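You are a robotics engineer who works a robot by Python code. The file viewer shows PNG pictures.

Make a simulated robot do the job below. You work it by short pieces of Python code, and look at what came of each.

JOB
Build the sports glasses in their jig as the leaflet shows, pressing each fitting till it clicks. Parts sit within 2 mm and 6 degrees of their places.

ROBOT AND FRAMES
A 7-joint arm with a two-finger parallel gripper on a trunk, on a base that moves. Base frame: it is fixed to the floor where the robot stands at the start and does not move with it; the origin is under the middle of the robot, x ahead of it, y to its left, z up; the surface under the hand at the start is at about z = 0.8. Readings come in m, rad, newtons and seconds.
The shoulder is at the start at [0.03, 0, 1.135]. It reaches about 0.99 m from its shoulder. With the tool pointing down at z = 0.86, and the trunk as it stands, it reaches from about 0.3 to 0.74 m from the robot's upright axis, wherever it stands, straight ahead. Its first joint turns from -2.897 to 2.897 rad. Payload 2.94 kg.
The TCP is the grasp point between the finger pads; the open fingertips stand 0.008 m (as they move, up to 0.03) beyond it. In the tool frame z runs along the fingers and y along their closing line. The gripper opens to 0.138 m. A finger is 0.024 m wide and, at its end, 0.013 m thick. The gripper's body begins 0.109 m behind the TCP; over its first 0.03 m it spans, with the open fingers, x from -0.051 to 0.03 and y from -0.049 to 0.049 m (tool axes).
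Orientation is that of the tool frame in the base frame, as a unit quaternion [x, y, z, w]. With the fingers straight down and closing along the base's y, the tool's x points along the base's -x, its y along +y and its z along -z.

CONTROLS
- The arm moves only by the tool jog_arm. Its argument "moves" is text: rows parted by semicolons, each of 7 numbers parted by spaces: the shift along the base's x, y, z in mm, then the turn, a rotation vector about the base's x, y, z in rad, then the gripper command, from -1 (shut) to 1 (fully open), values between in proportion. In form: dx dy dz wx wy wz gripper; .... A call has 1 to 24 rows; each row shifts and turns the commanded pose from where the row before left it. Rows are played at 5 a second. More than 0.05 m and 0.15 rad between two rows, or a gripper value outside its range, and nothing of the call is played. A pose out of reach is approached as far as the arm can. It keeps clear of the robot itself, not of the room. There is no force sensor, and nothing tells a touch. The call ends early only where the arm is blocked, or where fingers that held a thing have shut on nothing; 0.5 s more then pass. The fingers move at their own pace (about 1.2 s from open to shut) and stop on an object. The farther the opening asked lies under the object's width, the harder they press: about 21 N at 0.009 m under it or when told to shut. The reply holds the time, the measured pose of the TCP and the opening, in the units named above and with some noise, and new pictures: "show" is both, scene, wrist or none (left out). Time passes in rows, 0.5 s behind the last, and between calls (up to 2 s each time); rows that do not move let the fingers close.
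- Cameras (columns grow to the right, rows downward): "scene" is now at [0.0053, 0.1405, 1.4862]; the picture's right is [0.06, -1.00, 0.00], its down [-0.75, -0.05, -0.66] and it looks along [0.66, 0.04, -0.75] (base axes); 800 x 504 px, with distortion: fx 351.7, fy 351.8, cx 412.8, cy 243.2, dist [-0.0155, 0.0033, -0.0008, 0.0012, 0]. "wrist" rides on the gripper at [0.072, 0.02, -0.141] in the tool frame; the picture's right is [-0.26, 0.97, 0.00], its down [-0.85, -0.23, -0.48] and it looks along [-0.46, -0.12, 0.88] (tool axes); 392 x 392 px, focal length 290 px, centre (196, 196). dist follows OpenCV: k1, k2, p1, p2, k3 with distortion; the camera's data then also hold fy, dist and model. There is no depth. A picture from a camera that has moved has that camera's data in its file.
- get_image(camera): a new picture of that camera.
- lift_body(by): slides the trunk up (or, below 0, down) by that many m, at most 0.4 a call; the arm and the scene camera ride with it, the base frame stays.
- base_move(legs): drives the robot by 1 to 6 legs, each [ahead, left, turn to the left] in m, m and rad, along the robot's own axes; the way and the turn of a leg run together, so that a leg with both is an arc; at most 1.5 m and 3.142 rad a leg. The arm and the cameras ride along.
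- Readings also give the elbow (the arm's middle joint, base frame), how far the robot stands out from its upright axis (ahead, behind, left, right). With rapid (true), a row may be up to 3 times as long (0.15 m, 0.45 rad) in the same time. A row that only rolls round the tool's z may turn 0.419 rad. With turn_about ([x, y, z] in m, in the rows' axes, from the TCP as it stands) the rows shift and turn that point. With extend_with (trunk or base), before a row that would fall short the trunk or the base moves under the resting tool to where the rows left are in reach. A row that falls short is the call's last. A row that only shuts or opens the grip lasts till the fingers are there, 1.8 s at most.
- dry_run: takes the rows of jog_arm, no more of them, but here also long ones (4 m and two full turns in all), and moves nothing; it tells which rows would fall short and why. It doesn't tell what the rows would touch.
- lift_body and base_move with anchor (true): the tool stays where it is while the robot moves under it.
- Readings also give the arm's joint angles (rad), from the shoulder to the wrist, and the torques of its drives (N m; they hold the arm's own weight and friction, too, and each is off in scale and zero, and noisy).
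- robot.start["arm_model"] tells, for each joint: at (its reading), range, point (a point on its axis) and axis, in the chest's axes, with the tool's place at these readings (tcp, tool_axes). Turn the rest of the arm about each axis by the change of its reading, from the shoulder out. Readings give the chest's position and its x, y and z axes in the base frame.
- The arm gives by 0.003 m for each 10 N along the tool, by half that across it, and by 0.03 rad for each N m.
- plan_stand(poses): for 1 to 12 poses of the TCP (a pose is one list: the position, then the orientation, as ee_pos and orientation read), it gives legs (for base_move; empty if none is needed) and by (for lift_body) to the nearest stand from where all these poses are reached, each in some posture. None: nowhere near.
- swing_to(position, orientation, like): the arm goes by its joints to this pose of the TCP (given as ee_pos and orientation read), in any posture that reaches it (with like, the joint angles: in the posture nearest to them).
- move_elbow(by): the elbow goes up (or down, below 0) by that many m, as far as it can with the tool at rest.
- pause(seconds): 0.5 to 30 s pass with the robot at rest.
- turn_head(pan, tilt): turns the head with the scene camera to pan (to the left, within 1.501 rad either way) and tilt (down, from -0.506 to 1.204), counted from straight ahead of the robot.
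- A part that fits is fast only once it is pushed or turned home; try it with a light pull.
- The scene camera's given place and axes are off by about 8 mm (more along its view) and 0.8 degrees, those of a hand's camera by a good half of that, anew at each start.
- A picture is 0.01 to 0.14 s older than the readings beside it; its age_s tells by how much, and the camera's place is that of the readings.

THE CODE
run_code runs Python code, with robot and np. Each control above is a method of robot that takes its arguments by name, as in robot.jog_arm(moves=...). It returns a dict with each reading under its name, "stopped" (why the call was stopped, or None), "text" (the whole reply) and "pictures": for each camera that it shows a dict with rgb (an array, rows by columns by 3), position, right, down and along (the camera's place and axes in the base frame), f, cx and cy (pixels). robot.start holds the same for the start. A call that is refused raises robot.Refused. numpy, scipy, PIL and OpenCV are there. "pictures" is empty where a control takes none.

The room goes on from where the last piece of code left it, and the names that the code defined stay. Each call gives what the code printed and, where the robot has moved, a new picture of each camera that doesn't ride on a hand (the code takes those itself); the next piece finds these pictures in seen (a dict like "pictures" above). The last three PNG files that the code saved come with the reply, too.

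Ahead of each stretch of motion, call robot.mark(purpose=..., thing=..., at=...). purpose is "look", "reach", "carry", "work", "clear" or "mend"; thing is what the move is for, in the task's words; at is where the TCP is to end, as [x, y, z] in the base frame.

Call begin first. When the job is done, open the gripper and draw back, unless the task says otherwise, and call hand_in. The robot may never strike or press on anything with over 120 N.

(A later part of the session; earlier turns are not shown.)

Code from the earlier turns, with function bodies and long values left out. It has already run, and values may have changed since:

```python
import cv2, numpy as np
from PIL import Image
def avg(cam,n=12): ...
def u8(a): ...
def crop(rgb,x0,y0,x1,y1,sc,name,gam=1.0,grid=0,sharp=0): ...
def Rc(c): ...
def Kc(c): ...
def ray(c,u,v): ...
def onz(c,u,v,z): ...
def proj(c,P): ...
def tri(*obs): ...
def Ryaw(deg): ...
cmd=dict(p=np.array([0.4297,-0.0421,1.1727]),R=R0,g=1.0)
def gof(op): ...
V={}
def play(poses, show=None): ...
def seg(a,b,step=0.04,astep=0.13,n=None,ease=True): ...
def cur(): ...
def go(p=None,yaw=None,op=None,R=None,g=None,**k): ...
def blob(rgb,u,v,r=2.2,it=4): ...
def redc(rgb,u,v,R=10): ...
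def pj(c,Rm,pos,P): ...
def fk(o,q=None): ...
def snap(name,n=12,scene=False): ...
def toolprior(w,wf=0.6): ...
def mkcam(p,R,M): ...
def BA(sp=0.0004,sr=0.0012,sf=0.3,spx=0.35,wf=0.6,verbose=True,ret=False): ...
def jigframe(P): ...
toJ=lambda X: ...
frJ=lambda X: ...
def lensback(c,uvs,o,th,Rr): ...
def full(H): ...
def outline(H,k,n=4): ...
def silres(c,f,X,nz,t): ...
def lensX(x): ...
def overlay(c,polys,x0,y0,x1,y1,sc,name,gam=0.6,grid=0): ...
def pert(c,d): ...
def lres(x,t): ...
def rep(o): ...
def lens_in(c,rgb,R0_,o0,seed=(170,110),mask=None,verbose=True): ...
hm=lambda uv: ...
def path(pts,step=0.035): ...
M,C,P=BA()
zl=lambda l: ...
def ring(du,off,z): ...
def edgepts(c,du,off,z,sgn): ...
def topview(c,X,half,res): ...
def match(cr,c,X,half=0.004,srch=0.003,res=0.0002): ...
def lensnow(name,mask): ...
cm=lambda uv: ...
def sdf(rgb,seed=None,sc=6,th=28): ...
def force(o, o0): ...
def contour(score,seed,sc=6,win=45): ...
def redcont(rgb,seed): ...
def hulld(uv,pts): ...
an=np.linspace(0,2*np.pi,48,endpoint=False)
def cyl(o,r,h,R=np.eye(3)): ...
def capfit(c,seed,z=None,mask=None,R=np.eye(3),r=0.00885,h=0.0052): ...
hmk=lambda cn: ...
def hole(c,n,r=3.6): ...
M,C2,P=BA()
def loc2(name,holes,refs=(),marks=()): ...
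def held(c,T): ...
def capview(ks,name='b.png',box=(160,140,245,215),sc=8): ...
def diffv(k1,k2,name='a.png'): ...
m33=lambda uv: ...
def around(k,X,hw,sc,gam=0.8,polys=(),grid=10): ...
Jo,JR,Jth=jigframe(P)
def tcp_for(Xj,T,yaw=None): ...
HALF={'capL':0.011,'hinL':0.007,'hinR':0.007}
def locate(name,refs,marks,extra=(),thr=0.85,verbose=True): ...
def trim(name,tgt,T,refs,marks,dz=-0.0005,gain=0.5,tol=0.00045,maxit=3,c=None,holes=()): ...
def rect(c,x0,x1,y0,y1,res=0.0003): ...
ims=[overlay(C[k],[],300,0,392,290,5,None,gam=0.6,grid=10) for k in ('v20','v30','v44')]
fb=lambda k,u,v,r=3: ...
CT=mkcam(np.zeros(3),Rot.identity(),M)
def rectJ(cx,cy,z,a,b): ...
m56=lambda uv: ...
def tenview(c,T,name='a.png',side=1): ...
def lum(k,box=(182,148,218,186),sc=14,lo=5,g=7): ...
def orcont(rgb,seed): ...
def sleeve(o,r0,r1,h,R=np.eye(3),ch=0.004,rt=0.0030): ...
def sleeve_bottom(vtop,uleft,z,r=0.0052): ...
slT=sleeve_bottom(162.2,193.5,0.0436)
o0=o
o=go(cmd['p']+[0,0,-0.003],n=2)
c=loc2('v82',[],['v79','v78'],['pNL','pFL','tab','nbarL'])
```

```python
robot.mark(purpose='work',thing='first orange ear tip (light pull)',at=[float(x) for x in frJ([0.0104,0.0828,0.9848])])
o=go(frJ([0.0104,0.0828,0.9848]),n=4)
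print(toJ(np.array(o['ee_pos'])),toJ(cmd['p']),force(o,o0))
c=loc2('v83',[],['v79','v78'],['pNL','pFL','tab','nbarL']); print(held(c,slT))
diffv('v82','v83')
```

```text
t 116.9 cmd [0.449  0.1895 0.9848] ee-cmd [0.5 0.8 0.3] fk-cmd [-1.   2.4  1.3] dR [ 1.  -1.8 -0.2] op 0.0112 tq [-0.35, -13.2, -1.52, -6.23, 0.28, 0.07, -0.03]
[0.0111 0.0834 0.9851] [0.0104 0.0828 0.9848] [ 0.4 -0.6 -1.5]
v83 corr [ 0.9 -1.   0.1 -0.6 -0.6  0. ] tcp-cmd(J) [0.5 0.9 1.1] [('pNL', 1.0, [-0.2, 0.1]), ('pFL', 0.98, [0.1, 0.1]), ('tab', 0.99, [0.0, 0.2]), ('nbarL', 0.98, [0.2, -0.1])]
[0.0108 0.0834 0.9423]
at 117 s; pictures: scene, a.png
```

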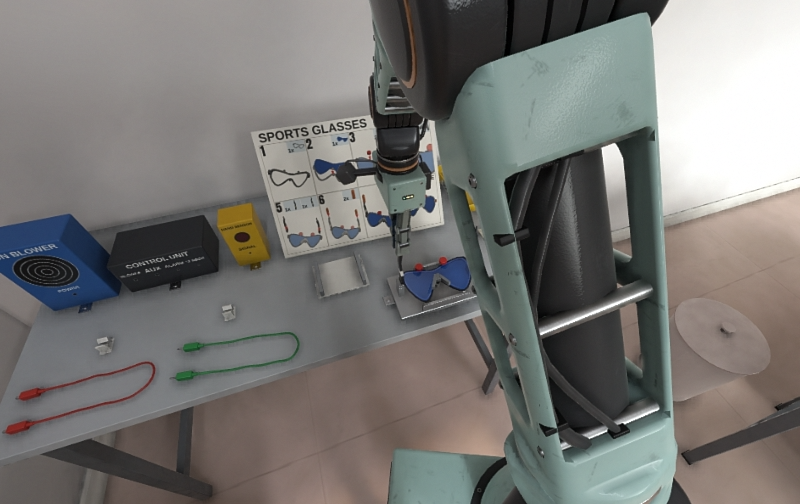

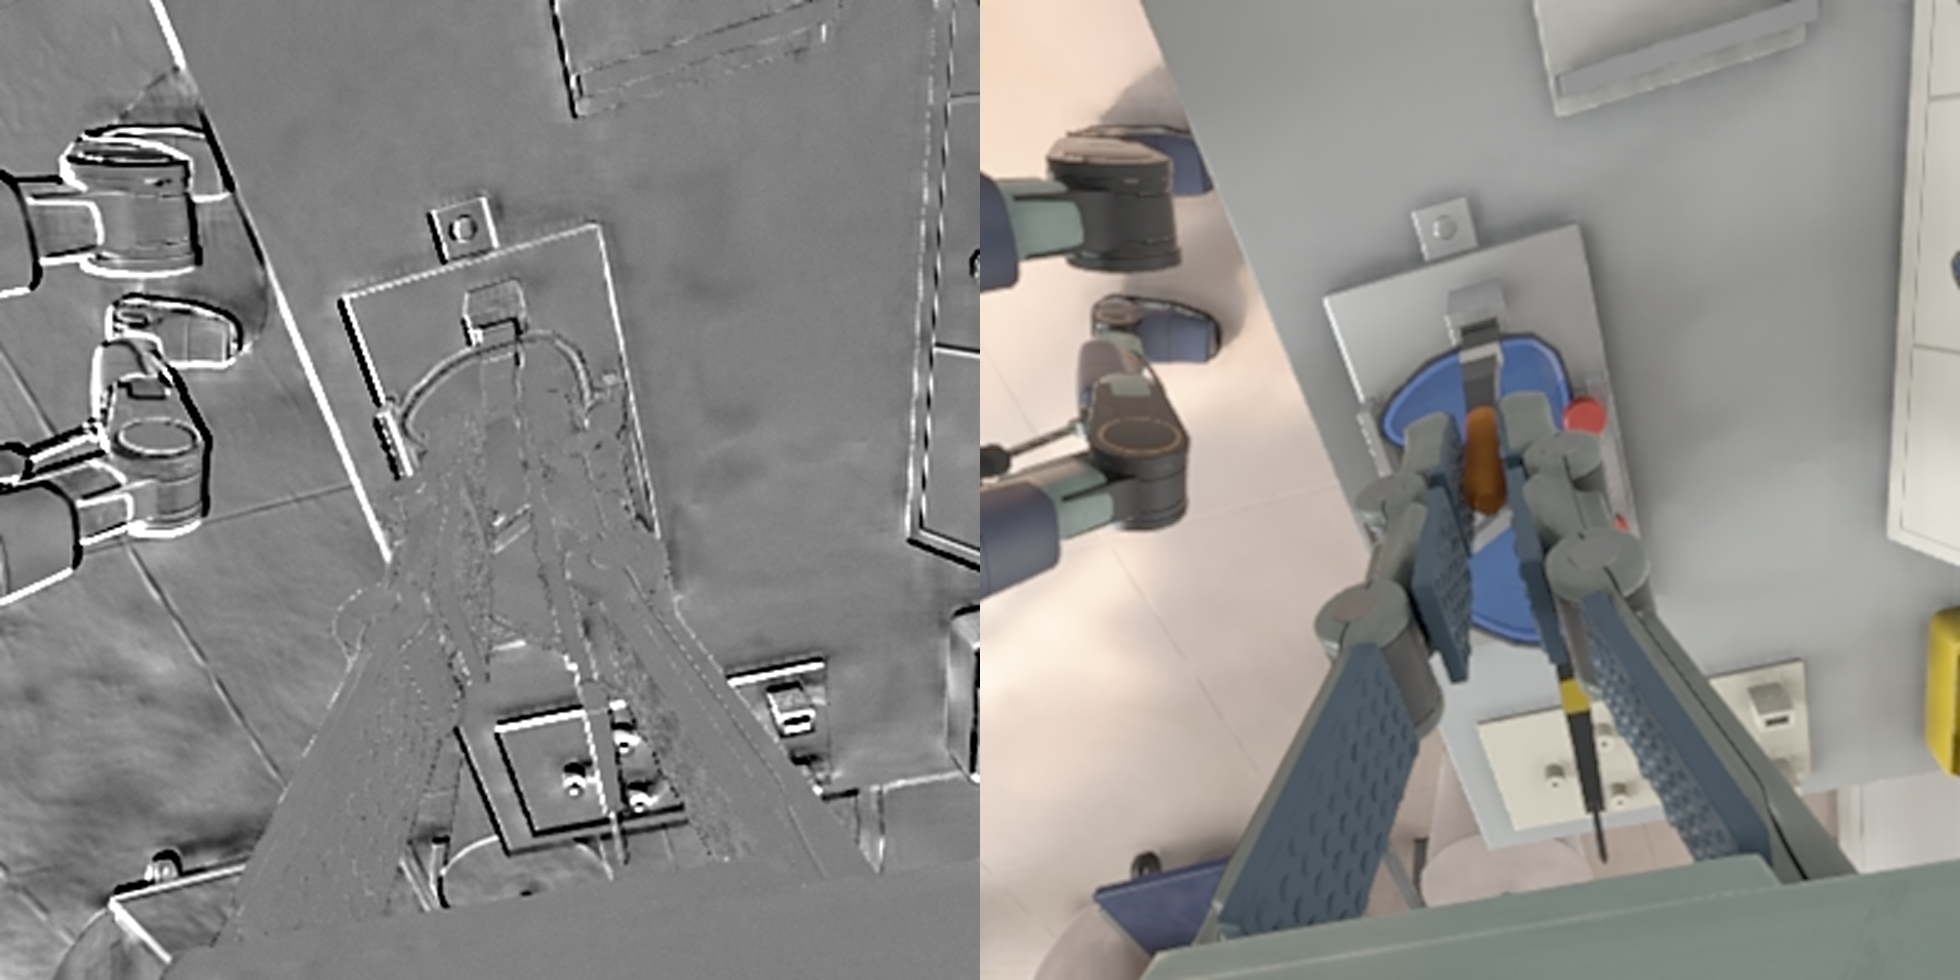

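```python
robot.mark(purpose='clear',thing='first orange ear tip',at=[float(x) for x in frJ([0.0106,0.0828,1.022])])
o=go(frJ([0.0104,0.0826,0.9812]),n=3)
print(toJ(np.array(o['ee_pos'])),force(o,o0))
c=loc2('v84',[],['v79','v78'],['pNL','pFL','tab','nbarL'])
a=cur(); b=(a[0],a[1],gof(0.028)); 
o=play([b]+seg(b,(frJ([0.0106,0.0828,1.022]),a[1],gof(0.030)),n=3))
c=loc2('v85',[],['v79','v78'],['pNL','pFL','tab','nbarL'])
robot.mark(purpose='reach',thing='second orange ear tip',at=[float(x) for x in frJ([0.0588,-0.2527,0.8478])])
o=path([(frJ([0.014,0.055,1.034]),None,None),(frJ([0.040,-0.115,1.03]),None,None,0.04),(frJ([0.052,-0.20,0.99]),None,None),(frJ([0.058,-0.245,0.935]),None,None),(frJ([0.0588,-0.2527,0.890]),None,0.030,0.02)])
c=loc2('v86',['holdA','holdN'],['v72','v62','v30'],['tFL','tNL'])
circ=lambda X,r:np.array([frJ([X[0]+r*np.cos(t),X[1]+r*np.sin(t),X[2]]) for t in np.linspace(0,2*np.pi,25)])
Image.fromarray(np.hstack([crop(V['v85']['rgb'],0,0,392,392,2.3,None,gam=0.7),crop(V['v86']['rgb'],0,0,392,392,2.3,None,gam=0.7)])).save('a.png')
Image.fromarray(around('v86',frJ([0.0588,-0.2527,0.835]),45,10,polys=[circ([0.0588,-0.2527,z],0.0052) for z in (0.815,0.845)])).save('b.png')
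```

```text
t 118.0 cmd [0.4491 0.1893 0.9812] ee-cmd [0.3 0.8 1.5] fk-cmd [-0.2  2.8  1.6] dR [ 2.4 -3.2  2.1] op 0.0112 tq [-0.12, -12.93, -1.49, -5.42, 0.1, -0.12, -0.07]
[0.011  0.0832 0.9827] [ 1.1 -0.2 -0.7]
v84 corr [ 0.4 -0.9  0.3 -0.6 -0.3  0.3] tcp-cmd(J) [0.7 0.9 1.6] [('pNL', 1.0, [-0.0, 0.2]), ('pFL', 0.98, [0.3, -0.1]), ('tab', 0.99, [-0.1, 0.3]), ('nbarL', 0.97, [-0.0, -0.1])]
t 119.7 cmd [0.4492 0.1896 1.022 ] ee-cmd [-0.1  0.6  2.3] fk-cmd [-1.2  3.   2.8] dR [ 2.8 -1.6  0.8] op 0.0281 tq [-0.11, -12.66, -1.13, -6.43, 0.06, 0.02, -0.02]
v85 corr [ 0.9 -0.7 -0.1 -0.7 -0.7  0.2] tcp-cmd(J) [0.7 1.6 2.4] [('pNL', 0.99, [-0.1, 0.1]), ('pFL', 0.98, [-0.0, 0.1]), ('tab', 0.99, [-0.1, 0.1]), ('nbarL', 0.97, [0.4, -0.3])]
t 123.2 cmd [ 0.6279 -0.0985  0.89  ] ee-cmd [1.6 2.5 1.1] fk-cmd [0.2 3.4 1.8] dR [ 2.4 -0.2  0.2] op 0.0281 tq [0.31, -19.79, -2.74, -6.05, 0.1, -0.06, -0.06]
v86 corr [ 0.6 -0.5 -0.1 -0.2 -0.5 -0.1] tcp-cmd(J) [1.9 1.9 1.3] [('tNL', 0.99, [0.1, -0.1]), ('holdA', 1.0, [-0.0, 0.1]), ('holdN', 1.0, [-0.0, 0.1])]
at 123 s; pictures: scene, a.png, b.png
```

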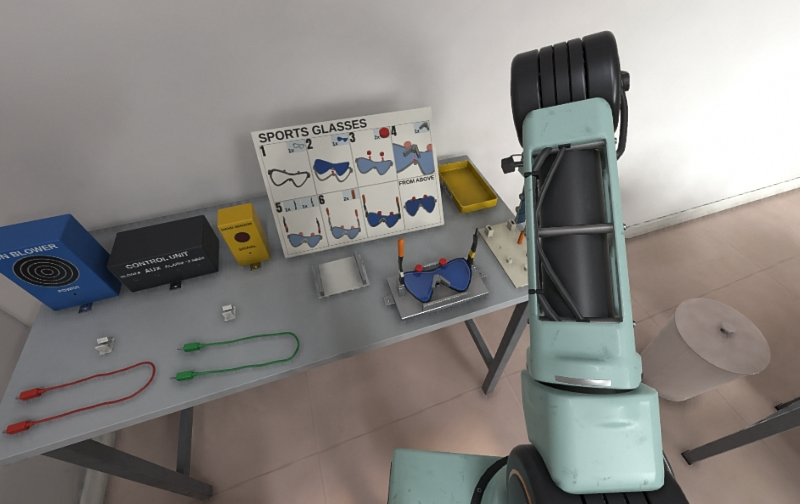

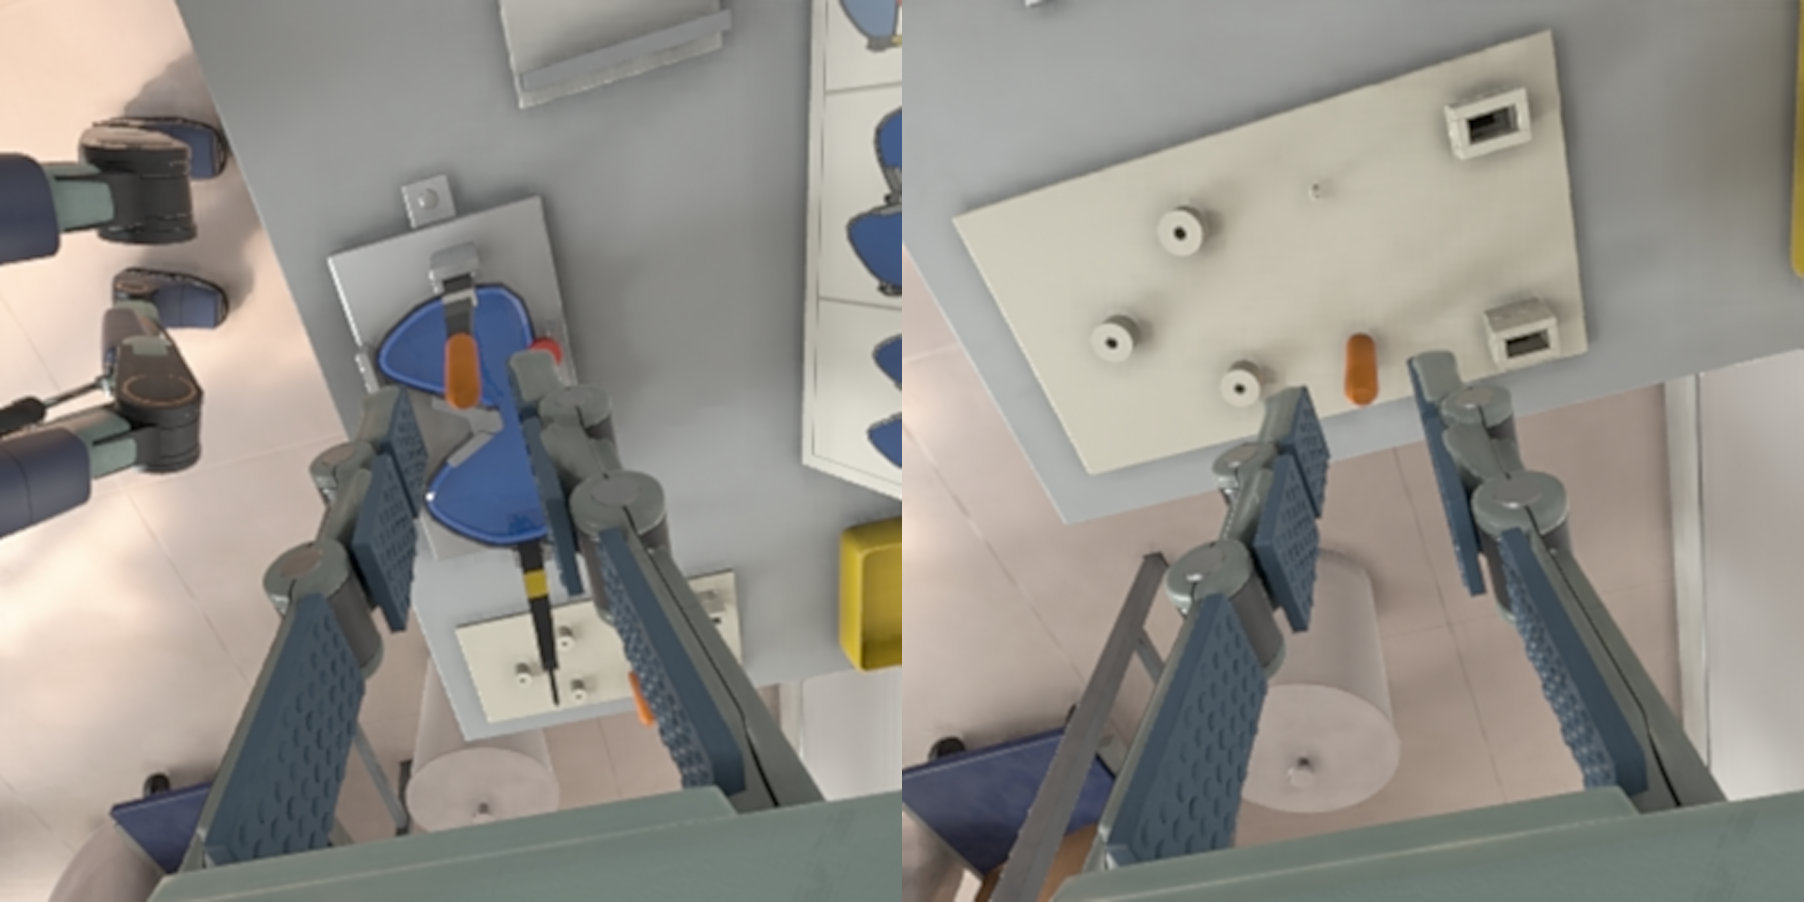

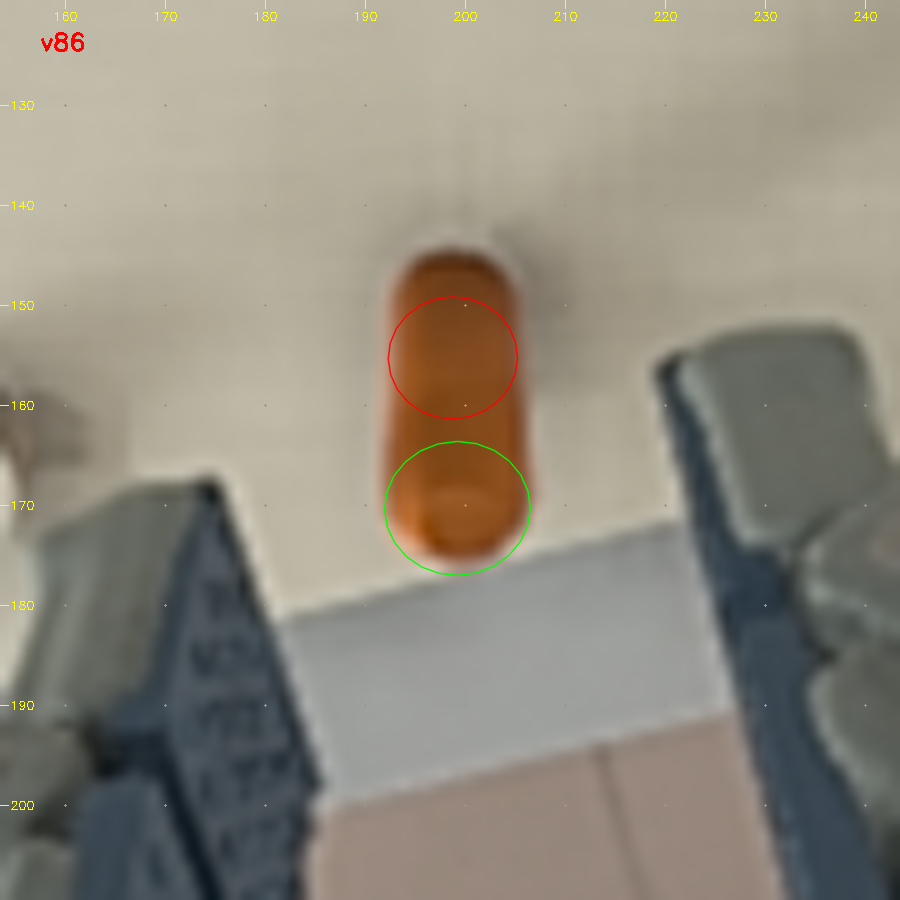

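```python
o=go(frJ([0.0585,-0.2530,0.8476]),op=0.022,n=5)
c=loc2('v87',['holdA','holdN'],['v86','v72','v62'],['tFL','tNL'])
print(held(c,np.array([0,0,0.02])))
Image.fromarray(around('v87',frJ([0.0588,-0.2527,0.835]),45,10,polys=[circ([0.0588,-0.2527,z],0.0052) for z in (0.8035,0.842)])).save('b.png')
```

```text
t 124.7 cmd [ 0.6277 -0.0989  0.8476] ee-cmd [ 2.1 -1.8  0.1] fk-cmd [-0.3  1.4 -1. ] dR [2.7 1.6 0.9] op 0.0210 tq [0.61, -20.41, -2.85, -5.91, 0.1, 0.07, -0.03]
v87 corr [ 0.3 -0.8  0.1 -0.1 -0.   0. ] tcp-cmd(J) [ 0.3 -0.4 -0.8] [('holdA', 1.0, [0.1, 0.1]), ('holdN', 1.0, [-0.1, -0.0])]
[ 0.0588 -0.2533  0.8268]
at 125 s; pictures: scene, b.png
```

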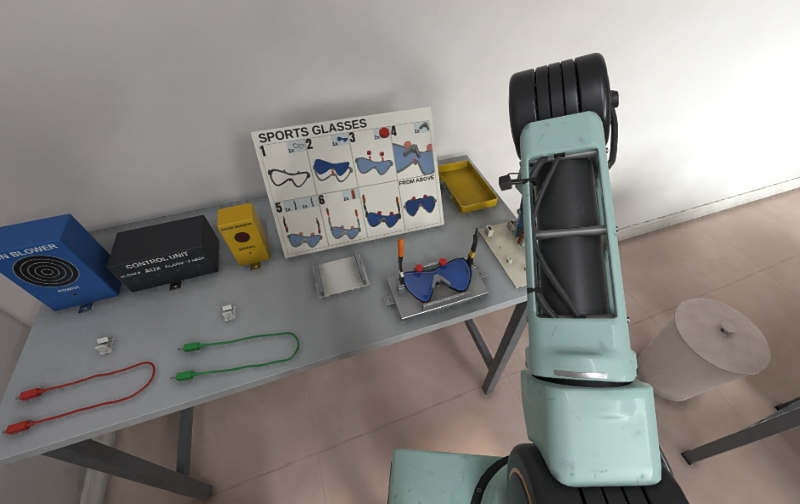

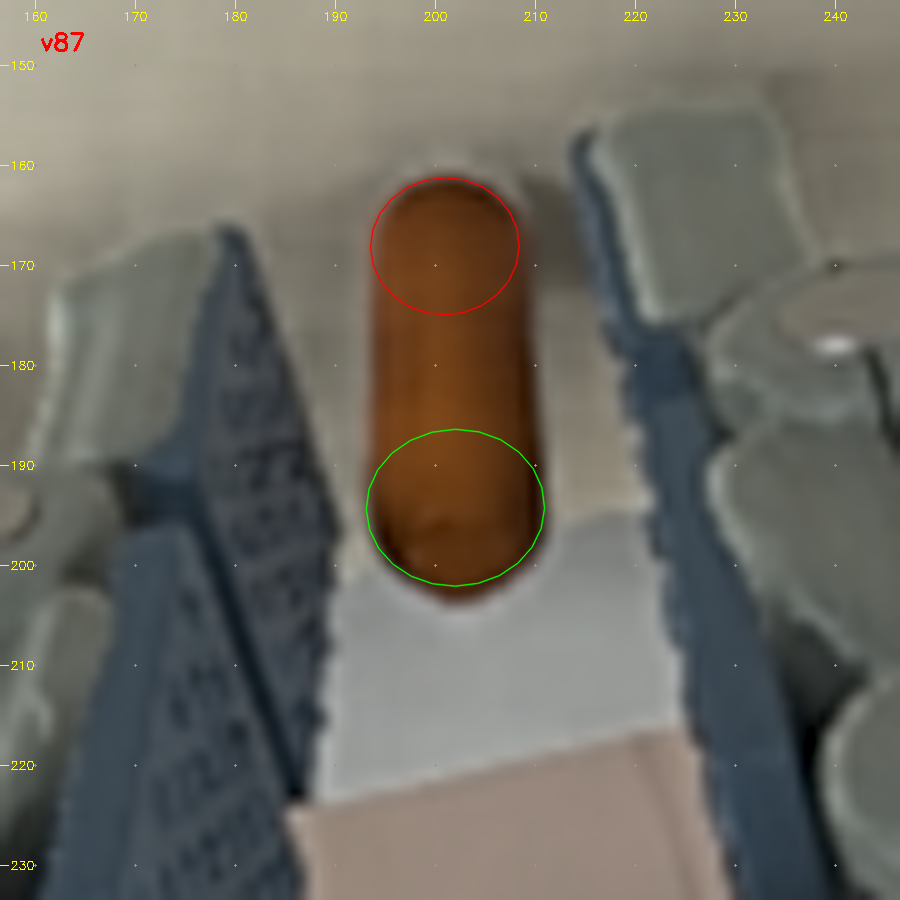

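```python
o=go(g=-1.0,n=1)
c=loc2('v88',['holdA','holdN'],['v86'],[])
zb=toJ(c['tp'])[2]-0.8035; print('zb',zb,o['opening'])
assert 0.009<o['opening']<0.013
robot.mark(purpose='carry',thing='second orange ear tip',at=[float(x) for x in frJ([0.0108,-0.0811,0.9865])])
o=path([(frJ([0.0586,-0.2529,0.872]),None,None,0.006),(frJ([0.052,-0.243,0.93]),None,None,0.03),(frJ([0.032,-0.205,1.005]),None,None),(frJ([0.0108,-0.161,1.03]),None,None,0.025)])
c=loc2('v89',[],['v64','v65','v74'],['pNR','pFR','tFL','nbarR'])
Image.fromarray(np.hstack([crop(V['v88']['rgb'],165,145,240,220,12,None,gam=0.7),crop(V['v89']['rgb'],165,145,240,220,12,None,gam=0.7)])).save('b.png')
crop(V['v89']['rgb'],0,0,392,392,2.5,'a.png',gam=0.7)
Image.fromarray(np.hstack([around(k,frJ([0.0108,-0.0811,0.9625]),30,14,gam=0.45,polys=[circ([0.0108,-0.0811,0.9625],0.0015)]) for k in ('v74','v89')])).save('c.png')
```

```text
t 125.3 cmd [ 0.6277 -0.0989  0.8476] ee-cmd [ 2.  -1.9  0.2] fk-cmd [-0.9  1.7 -1. ] dR [3.5 3.3 0.9] op 0.0111 tq [0.31, -20.11, -2.77, -5.34, 0.1, -0.04, -0.06]
v88 corr [ 0.6 -0.9  0.  -0.1 -0.1  0.1] tcp-cmd(J) [ 0.3 -0.4 -0.7] [('holdA', 1.0, [0.1, 0.1]), ('holdN', 1.0, [-0.0, -0.0])]
zb 0.043354202104095685 0.0111
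t 128.4 cmd [ 0.5471 -0.0337  1.03  ] ee-cmd [0.2 0.6 1.1] fk-cmd [ 0.4 -0.7  3. ] dR [ 2.   2.5 -1.4] op 0.0111 tq [0.41, -15.01, -2.04, -6.91, 0.17, 0.08, -0.12]
v89 corr [ 0.5  0.5 -0.   0.3 -0.8 -0.8] tcp-cmd(J) [0.6 0.1 2.4] [('pNR', 0.95, [0.1, 0.1]), ('pFR', 0.91, [-1.0, 0.1]), ('tFL', 0.97, [0.2, 0.1]), ('nbarR', 0.91, [0.2, -0.9])]
at 128 s; pictures: scene, b.png, a.png, c.png
```

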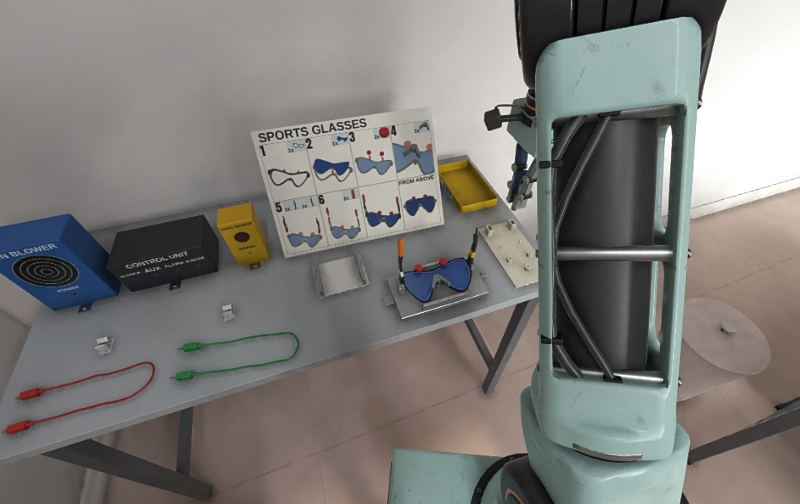

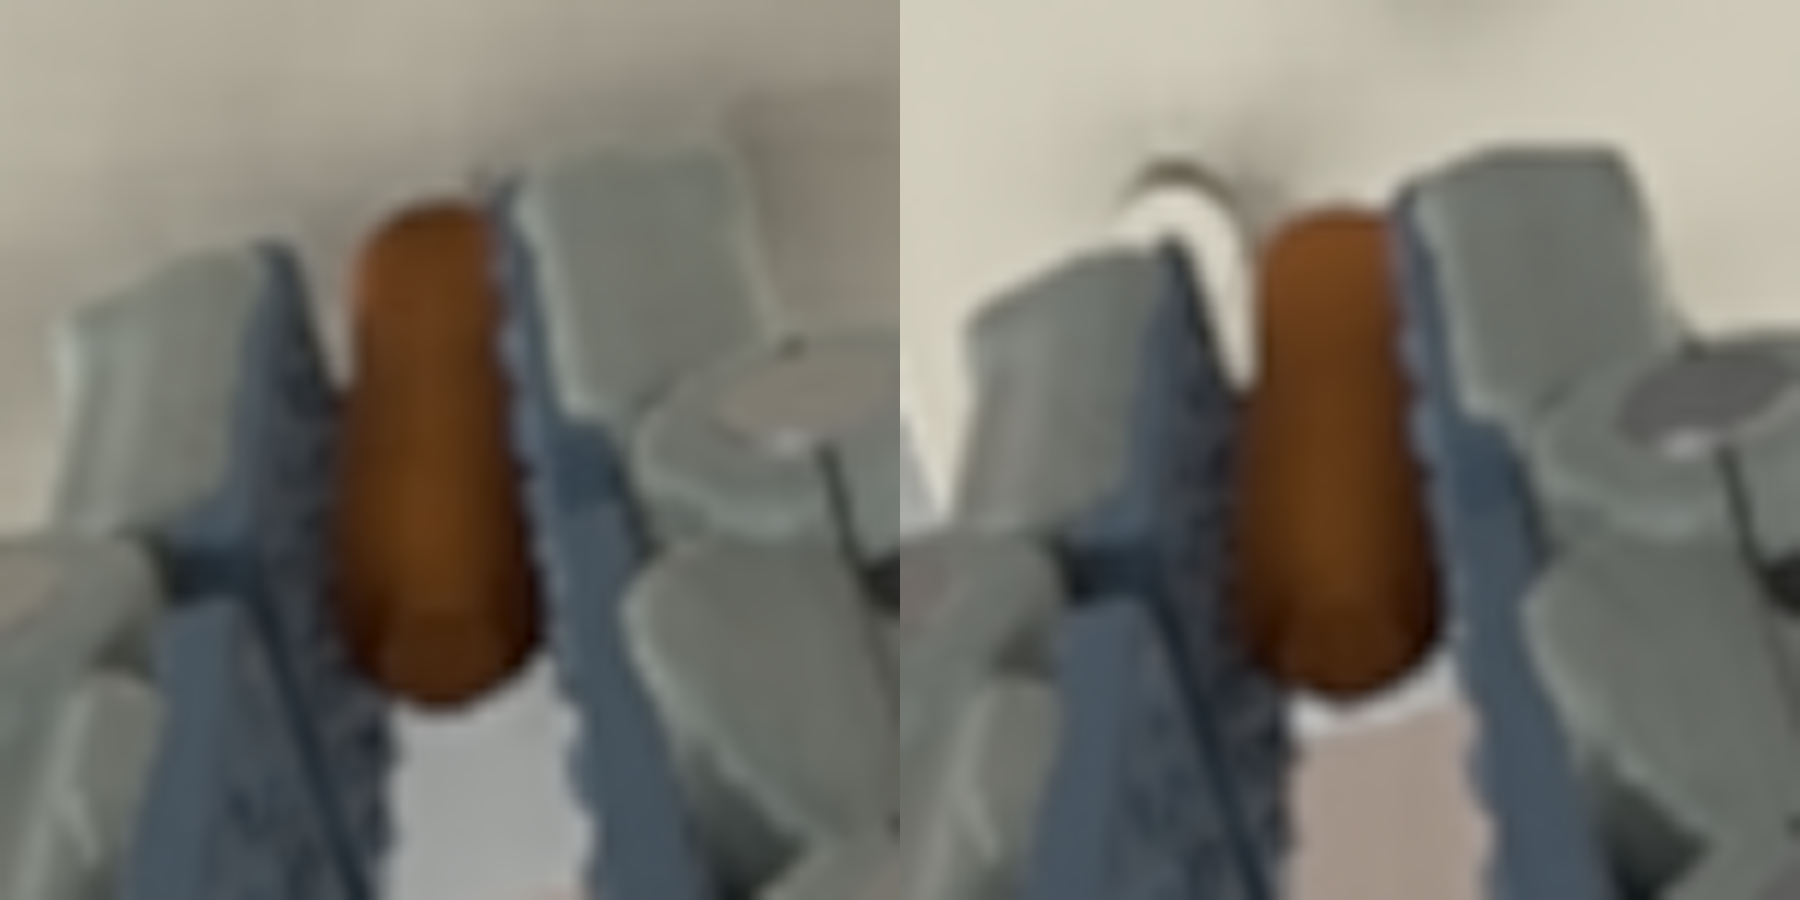

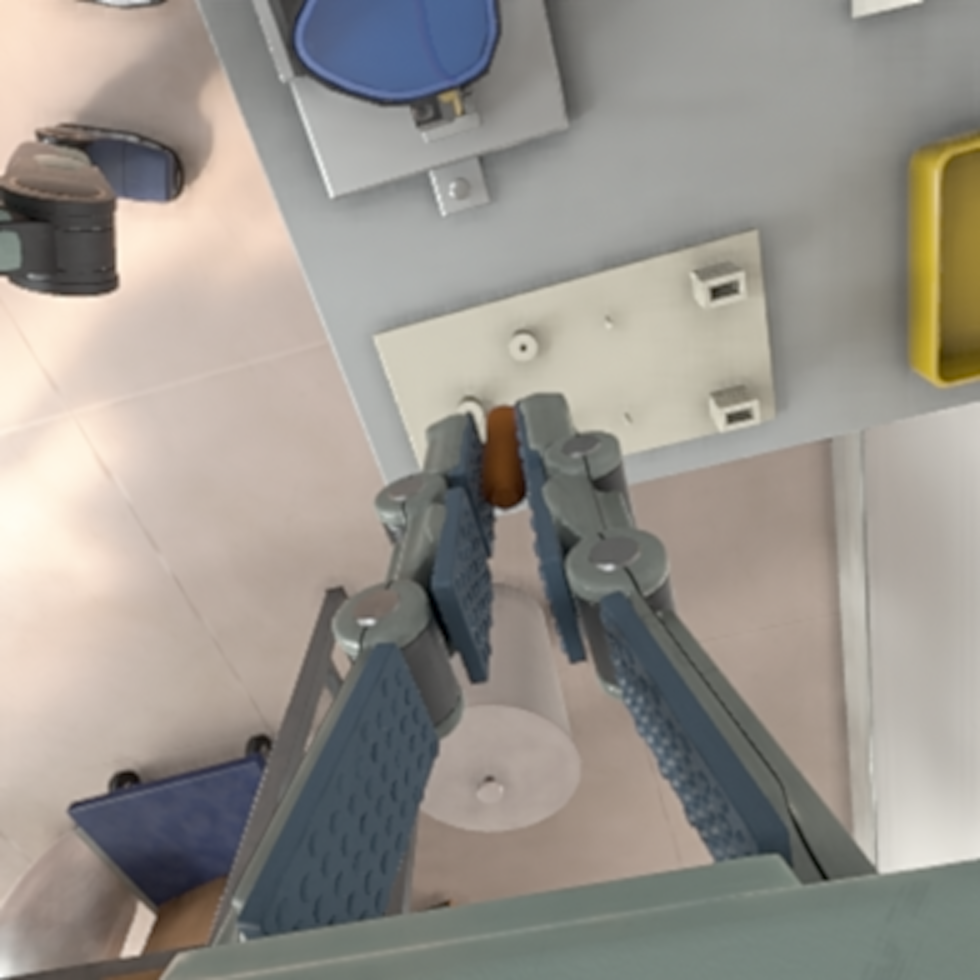

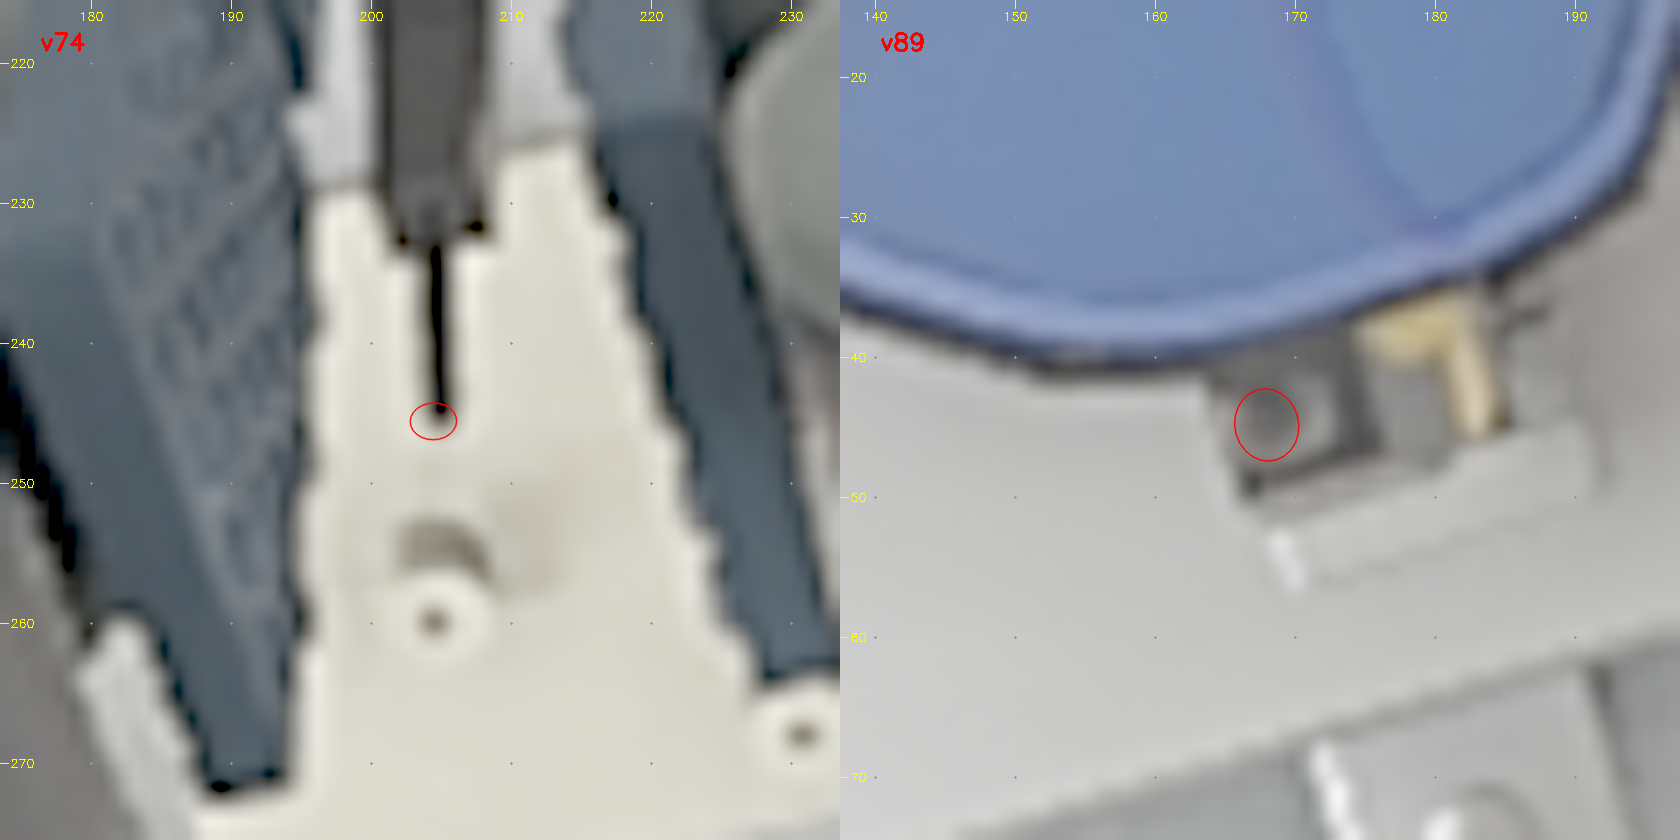

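```python
c=locate('v89',['v86','v64','v65','v74'],['pNR','pFR','tFL','tNL','nbarR'],extra=[('holdA',hole(C['v89'],'holdA'))])
print(toJ(onz(c,np.array([167.9,44.8]),0.9620)))
ims=[]
for k in ('v77','v89'):
    ct=dict(CT); ct['rgb']=V[k]['rgb']
    ims.append(overlay(ct,[np.c_[slT[0]+0.0052*np.cos(an),slT[1]+0.0052*np.sin(an),0*an+slT[2]]],180,150,225,210,16,None,gam=0.7,grid=5))
Image.fromarray(np.hstack(ims)).save('a.png')
print([ (k,np.round(toJ(V[k]['cmd']['p']),4).tolist()) for k in V if k[0]=='v' and k[1:3].isdigit() and int(k[1:3])>=72])
```

```text
v89 corr [ 0.3  0.5  0.1  0.1 -0.6 -1. ] tcp-cmd(J) [0.4 0.1 2.5] [('pNR', 0.95, [0.3, 0.1]), ('pFR', 0.91, [-0.8, 0.0]), ('tFL', 0.97, [0.4, -0.1]), ('tNL', 0.97, [-0.3, 0.2]), ('nbarR', 0.91, [0.4, -1.0]), ('holdA', 1.0, [-0.2, 0.2])]
Traceback (most recent call last):
  File "code95", line 3, in <module>
    print(toJ(onz(c,np.array([167.9,44.8]),0.9620)))
              ~~~^^^^^^^^^^^^^^^^^^^^^^^^^^^^^^^^^
TypeError: onz() missing 1 required positional argument: 'z'
at 128 s; pictures: none, as the robot has not moved
```

```python
print(toJ(onz(c,167.9,44.8,0.9620)))
ims=[]
for k in ('v76','v89'):
    ct=dict(CT); ct['rgb']=V[k]['rgb']
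    ims.append(overlay(ct,[np.c_[slT[0]+0.0052*np.cos(an),slT[1]+0.0052*np.sin(an),0*an+slT[2]]],180,150,225,210,16,None,gam=0.7,grid=5))
Image.fromarray(np.hstack(ims)).save('a.png')
print([ (k,np.round(toJ(V[k]['cmd']['p']),4).tolist()) for k in V if k[0]=='v' and k[1:3].isdigit() and int(k[1:3])>=72])
```

```text
[ 0.0105 -0.081   0.962 ]
[('v72', [0.059, -0.1967, 0.848]), ('v73', [0.059, -0.1967, 0.8478]), ('v74', [0.03, 0.003, 1.03]), ('v75', [0.0108, 0.0825, 1.0246]), ('v76', [0.0111, 0.0828, 1.0116]), ('v77_0', [0.0103, 0.0831, 1.0108]), ('v78', [0.0104, 0.083, 1.0023]), ('v79', [0.0104, 0.0828, 0.9865]), ('v80', [0.0104, 0.0828, 0.9825]), ('v81', [0.0104, 0.0828, 0.978]), ('v82', [0.0104, 0.0828, 0.975]), ('v83', [0.0104, 0.0828, 0.9848]), ('v84', [0.0104, 0.0826, 0.9812]), ('v85', [0.0106, 0.0828, 1.022]), ('v86', [0.0588, -0.2527, 0.89]), ('v87', [0.0585, -0.253, 0.8476]), ('v88', [0.0585, -0.253, 0.8476]), ('v89', [0.0108, -0.161, 1.03])]
at 128 s; pictures: a.png
```

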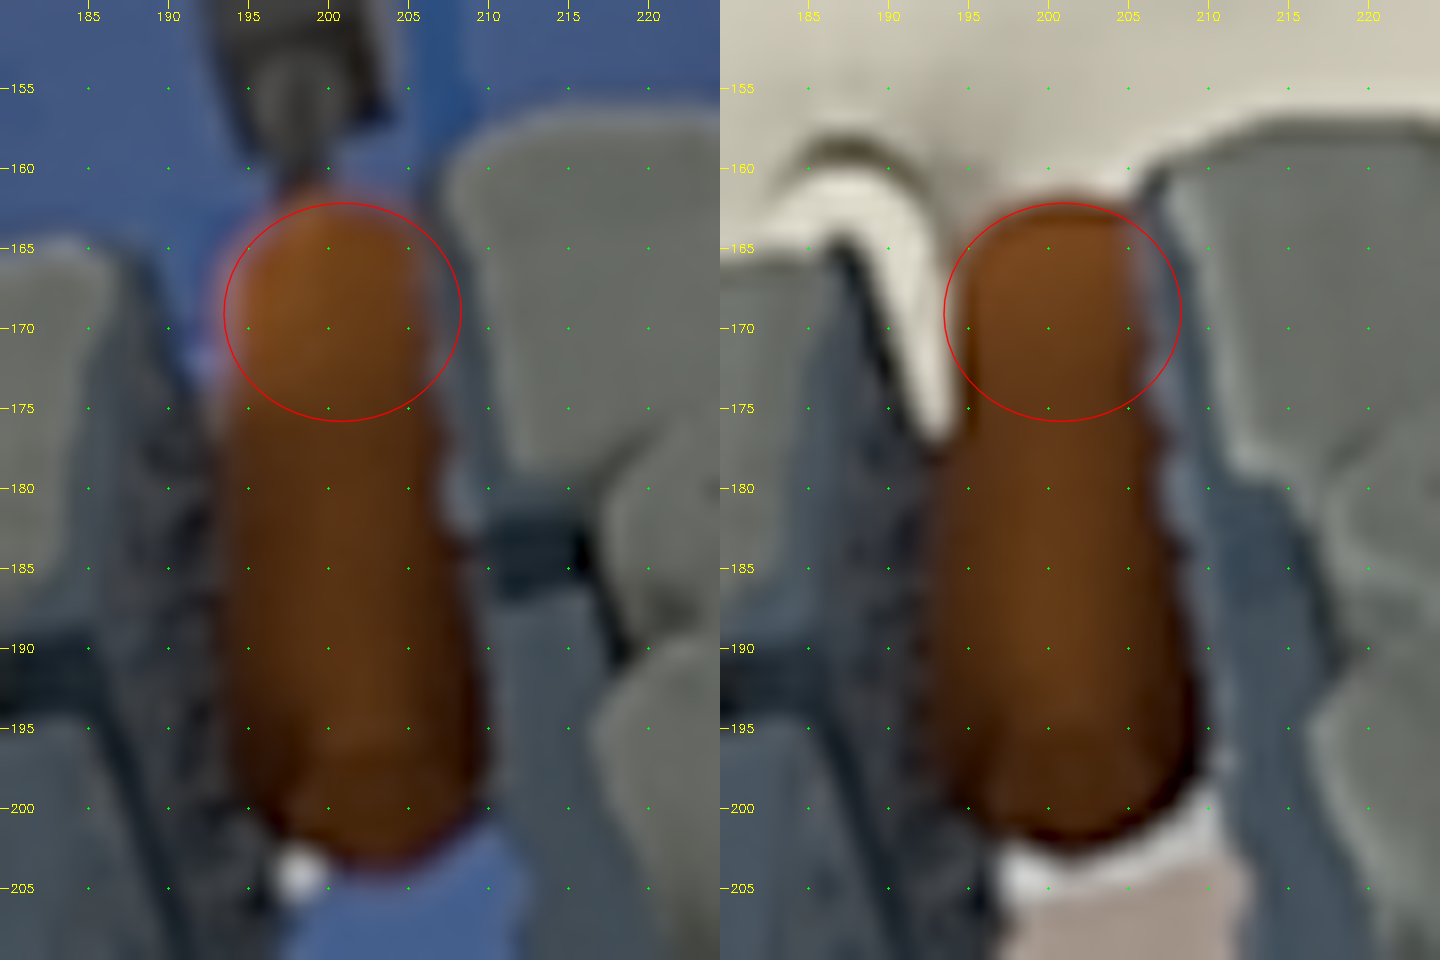

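```python
slB=sleeve_bottom(162.0,194.2,0.0436); print(slB)
rodR=np.array([0.0106,-0.0811])
t=tcp_for(np.r_[rodR,0.980],slB); print(t)
o=path([(frJ(t+[0,-0.012,0.003]),None,None,0.025),(frJ(t),None,None,0.005)])
c=loc2('v90',[],['v64','v65','v74','v89'],['pNR','pFR','tFL','tNL','nbarR','capR','wingR','hub'])
print(held(c,slB))
Image.fromarray(around('v90',frJ(np.r_[rodR,0.9625]),30,15,gam=0.6,grid=5,polys=[circ(np.r_[rodR,0.9620],0.0015),circ(held(c,slB),0.0052),circ(np.r_[rodR,0.939],0.003)])).save('a.png')
crop(V['v90']['rgb'],0,0,392,392,2.5,'b.png',gam=0.7)
```

```text
[-0.0002  0.0002  0.0436]
[ 0.0104 -0.0809  1.0236]
t 130.0 cmd [0.5146 0.0395 1.0236] ee-cmd [-0.5 -0.1  2.6] fk-cmd [-0.  -0.6  2.9] dR [ 1.6  2.7 -0.2] op 0.0111 tq [0.51, -14.28, -1.7, -6.22, 0.15, -0.09, -0.06]
v90 corr [ 0.9  0.4 -1.2  0.4 -0.3 -0.5] tcp-cmd(J) [ 0.8 -0.2  1.6] [('pNR', 0.96, [-0.3, 0.1]), ('pFR', 0.93, [-0.1, -0.1]), ('tFL', 0.98, [-0.1, -0.0]), ('nbarR', 0.92, [0.3, -1.0]), ('capR', 0.92, [0.1, -0.3]), ('wingR', 0.98, [0.5, 0.2]), ('hub', 0.98, [-0.1, 0.5])]
[ 0.0114 -0.0812  0.9816]
at 130 s; pictures: scene, a.png, b.png
```

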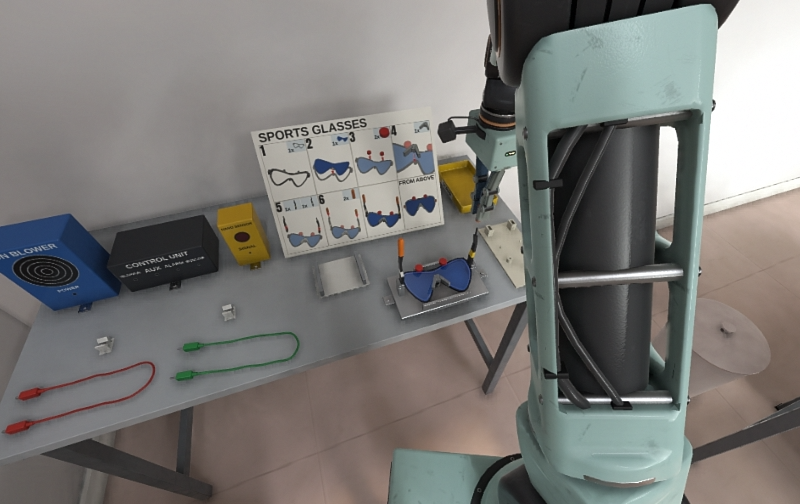

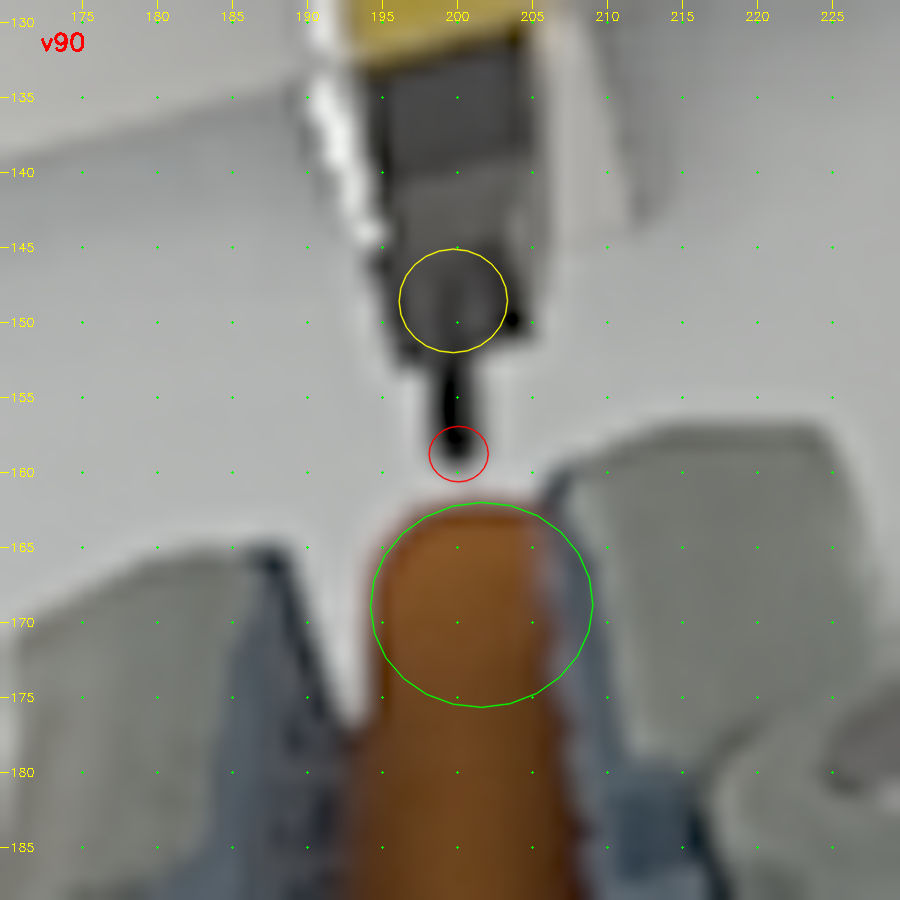

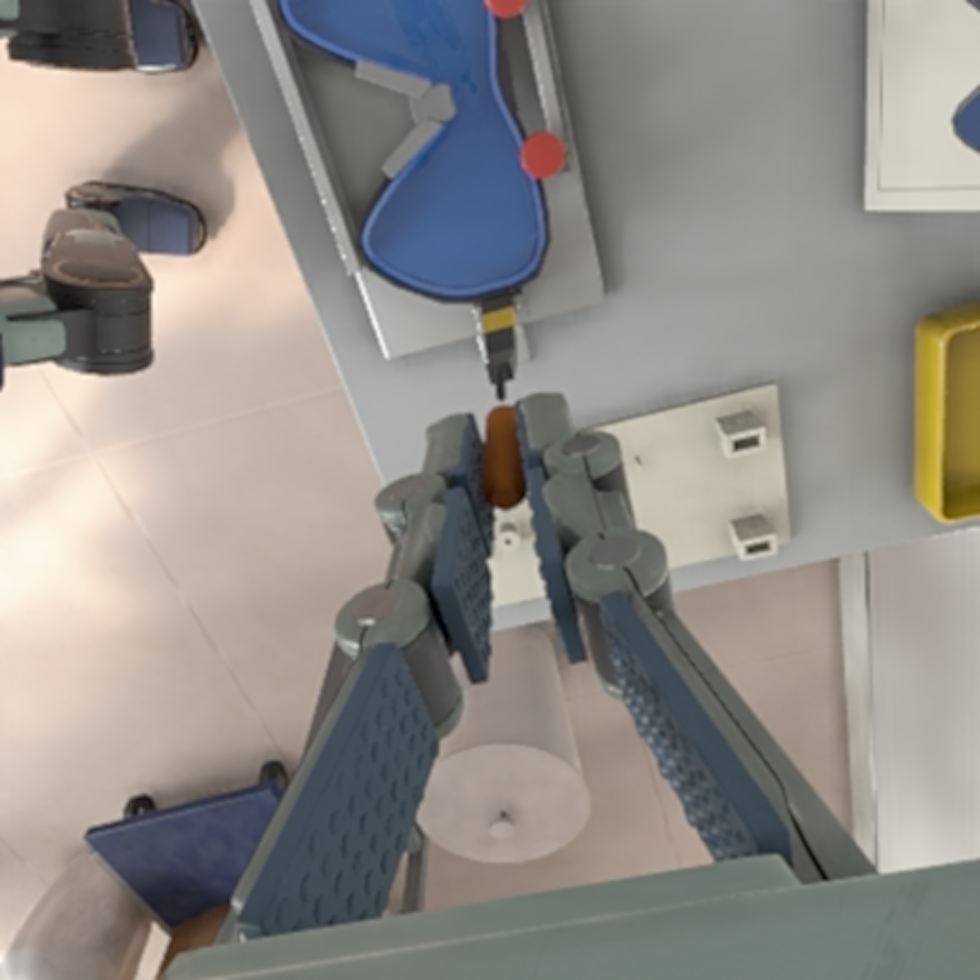

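```python
rodR=toJ(onz(c,200.0,158.4,0.9615))[:2]*0.5+rodR*0.5; print(rodR)
P['topR']=frJ(np.r_[rodR,0.939]); HALF['topR']=0.004
# yellow band: point on the temple's +l face
zs=np.linspace(0.85,0.93,161); uvs=proj(c,np.array([frJ([rodR[0],rodR[1]+0.003,z]) for z in zs])); zb_=zs[np.argmin(abs(uvs[:,1]-128))]
P['bandR']=frJ([rodR[0],rodR[1]+0.003,zb_]); HALF['bandR']=0.007; print(zb_)
RM2=['pNR','pFR','tFL','nbarR','capR','wingR','hub','bandR']
o0=o=go(cmd['p']+JR@np.array([-0.0004,0.0001,-0.0128]),n=4)
c=loc2('v91',[],['v90'],RM2); print(held(c,slB),np.round((held(c,slB)[:2]-rodR)*1000,2))
c,ok=trim('v92',rodR,slB,['v90'],RM2,c=c,dz=-0.0008,maxit=2,tol=0.0005)
k=[k for k in C if C[k] is c][0]; print(k,ok)
Image.fromarray(around(k,frJ(np.r_[rodR,0.9625]),30,15,gam=0.6,grid=5,polys=[circ(np.r_[rodR,0.9620],0.0015),circ(held(c,slB),0.0052),circ(np.r_[rodR,0.939],0.003)])).save('a.png')
```

```text
[ 0.0106 -0.081 ]
0.8875
t 131.2 cmd [0.5142 0.0394 1.0108] ee-cmd [ 0.4 -0.6 -0.3] fk-cmd [-0.4 -0.5  1.6] dR [2.7 3.1 1. ] op 0.0111 tq [0.09, -14.28, -1.91, -6.0, 0.12, -0.08, -0.06]
v91 corr [ 0.9  0.3 -0.3  0.1 -0.4 -0.5] tcp-cmd(J) [ 0.5 -0.4  0.7] [('pNR', 0.98, [0.0, -0.2]), ('pFR', 0.98, [-0.2, 0.2]), ('tFL', 0.99, [-0.1, -0.0]), ('nbarR', 0.97, [0.1, 0.4]), ('capR', 0.96, [0.1, -0.0]), ('wingR', 0.99, [-0.0, -0.1]), ('hub', 0.99, [0.2, -0.1]), ('bandR', 0.99, [0.0, -0.1])]
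[ 0.0107 -0.0812  0.9679] [ 0.08 -0.16]
v91 True
at 131 s; pictures: scene, a.png
```

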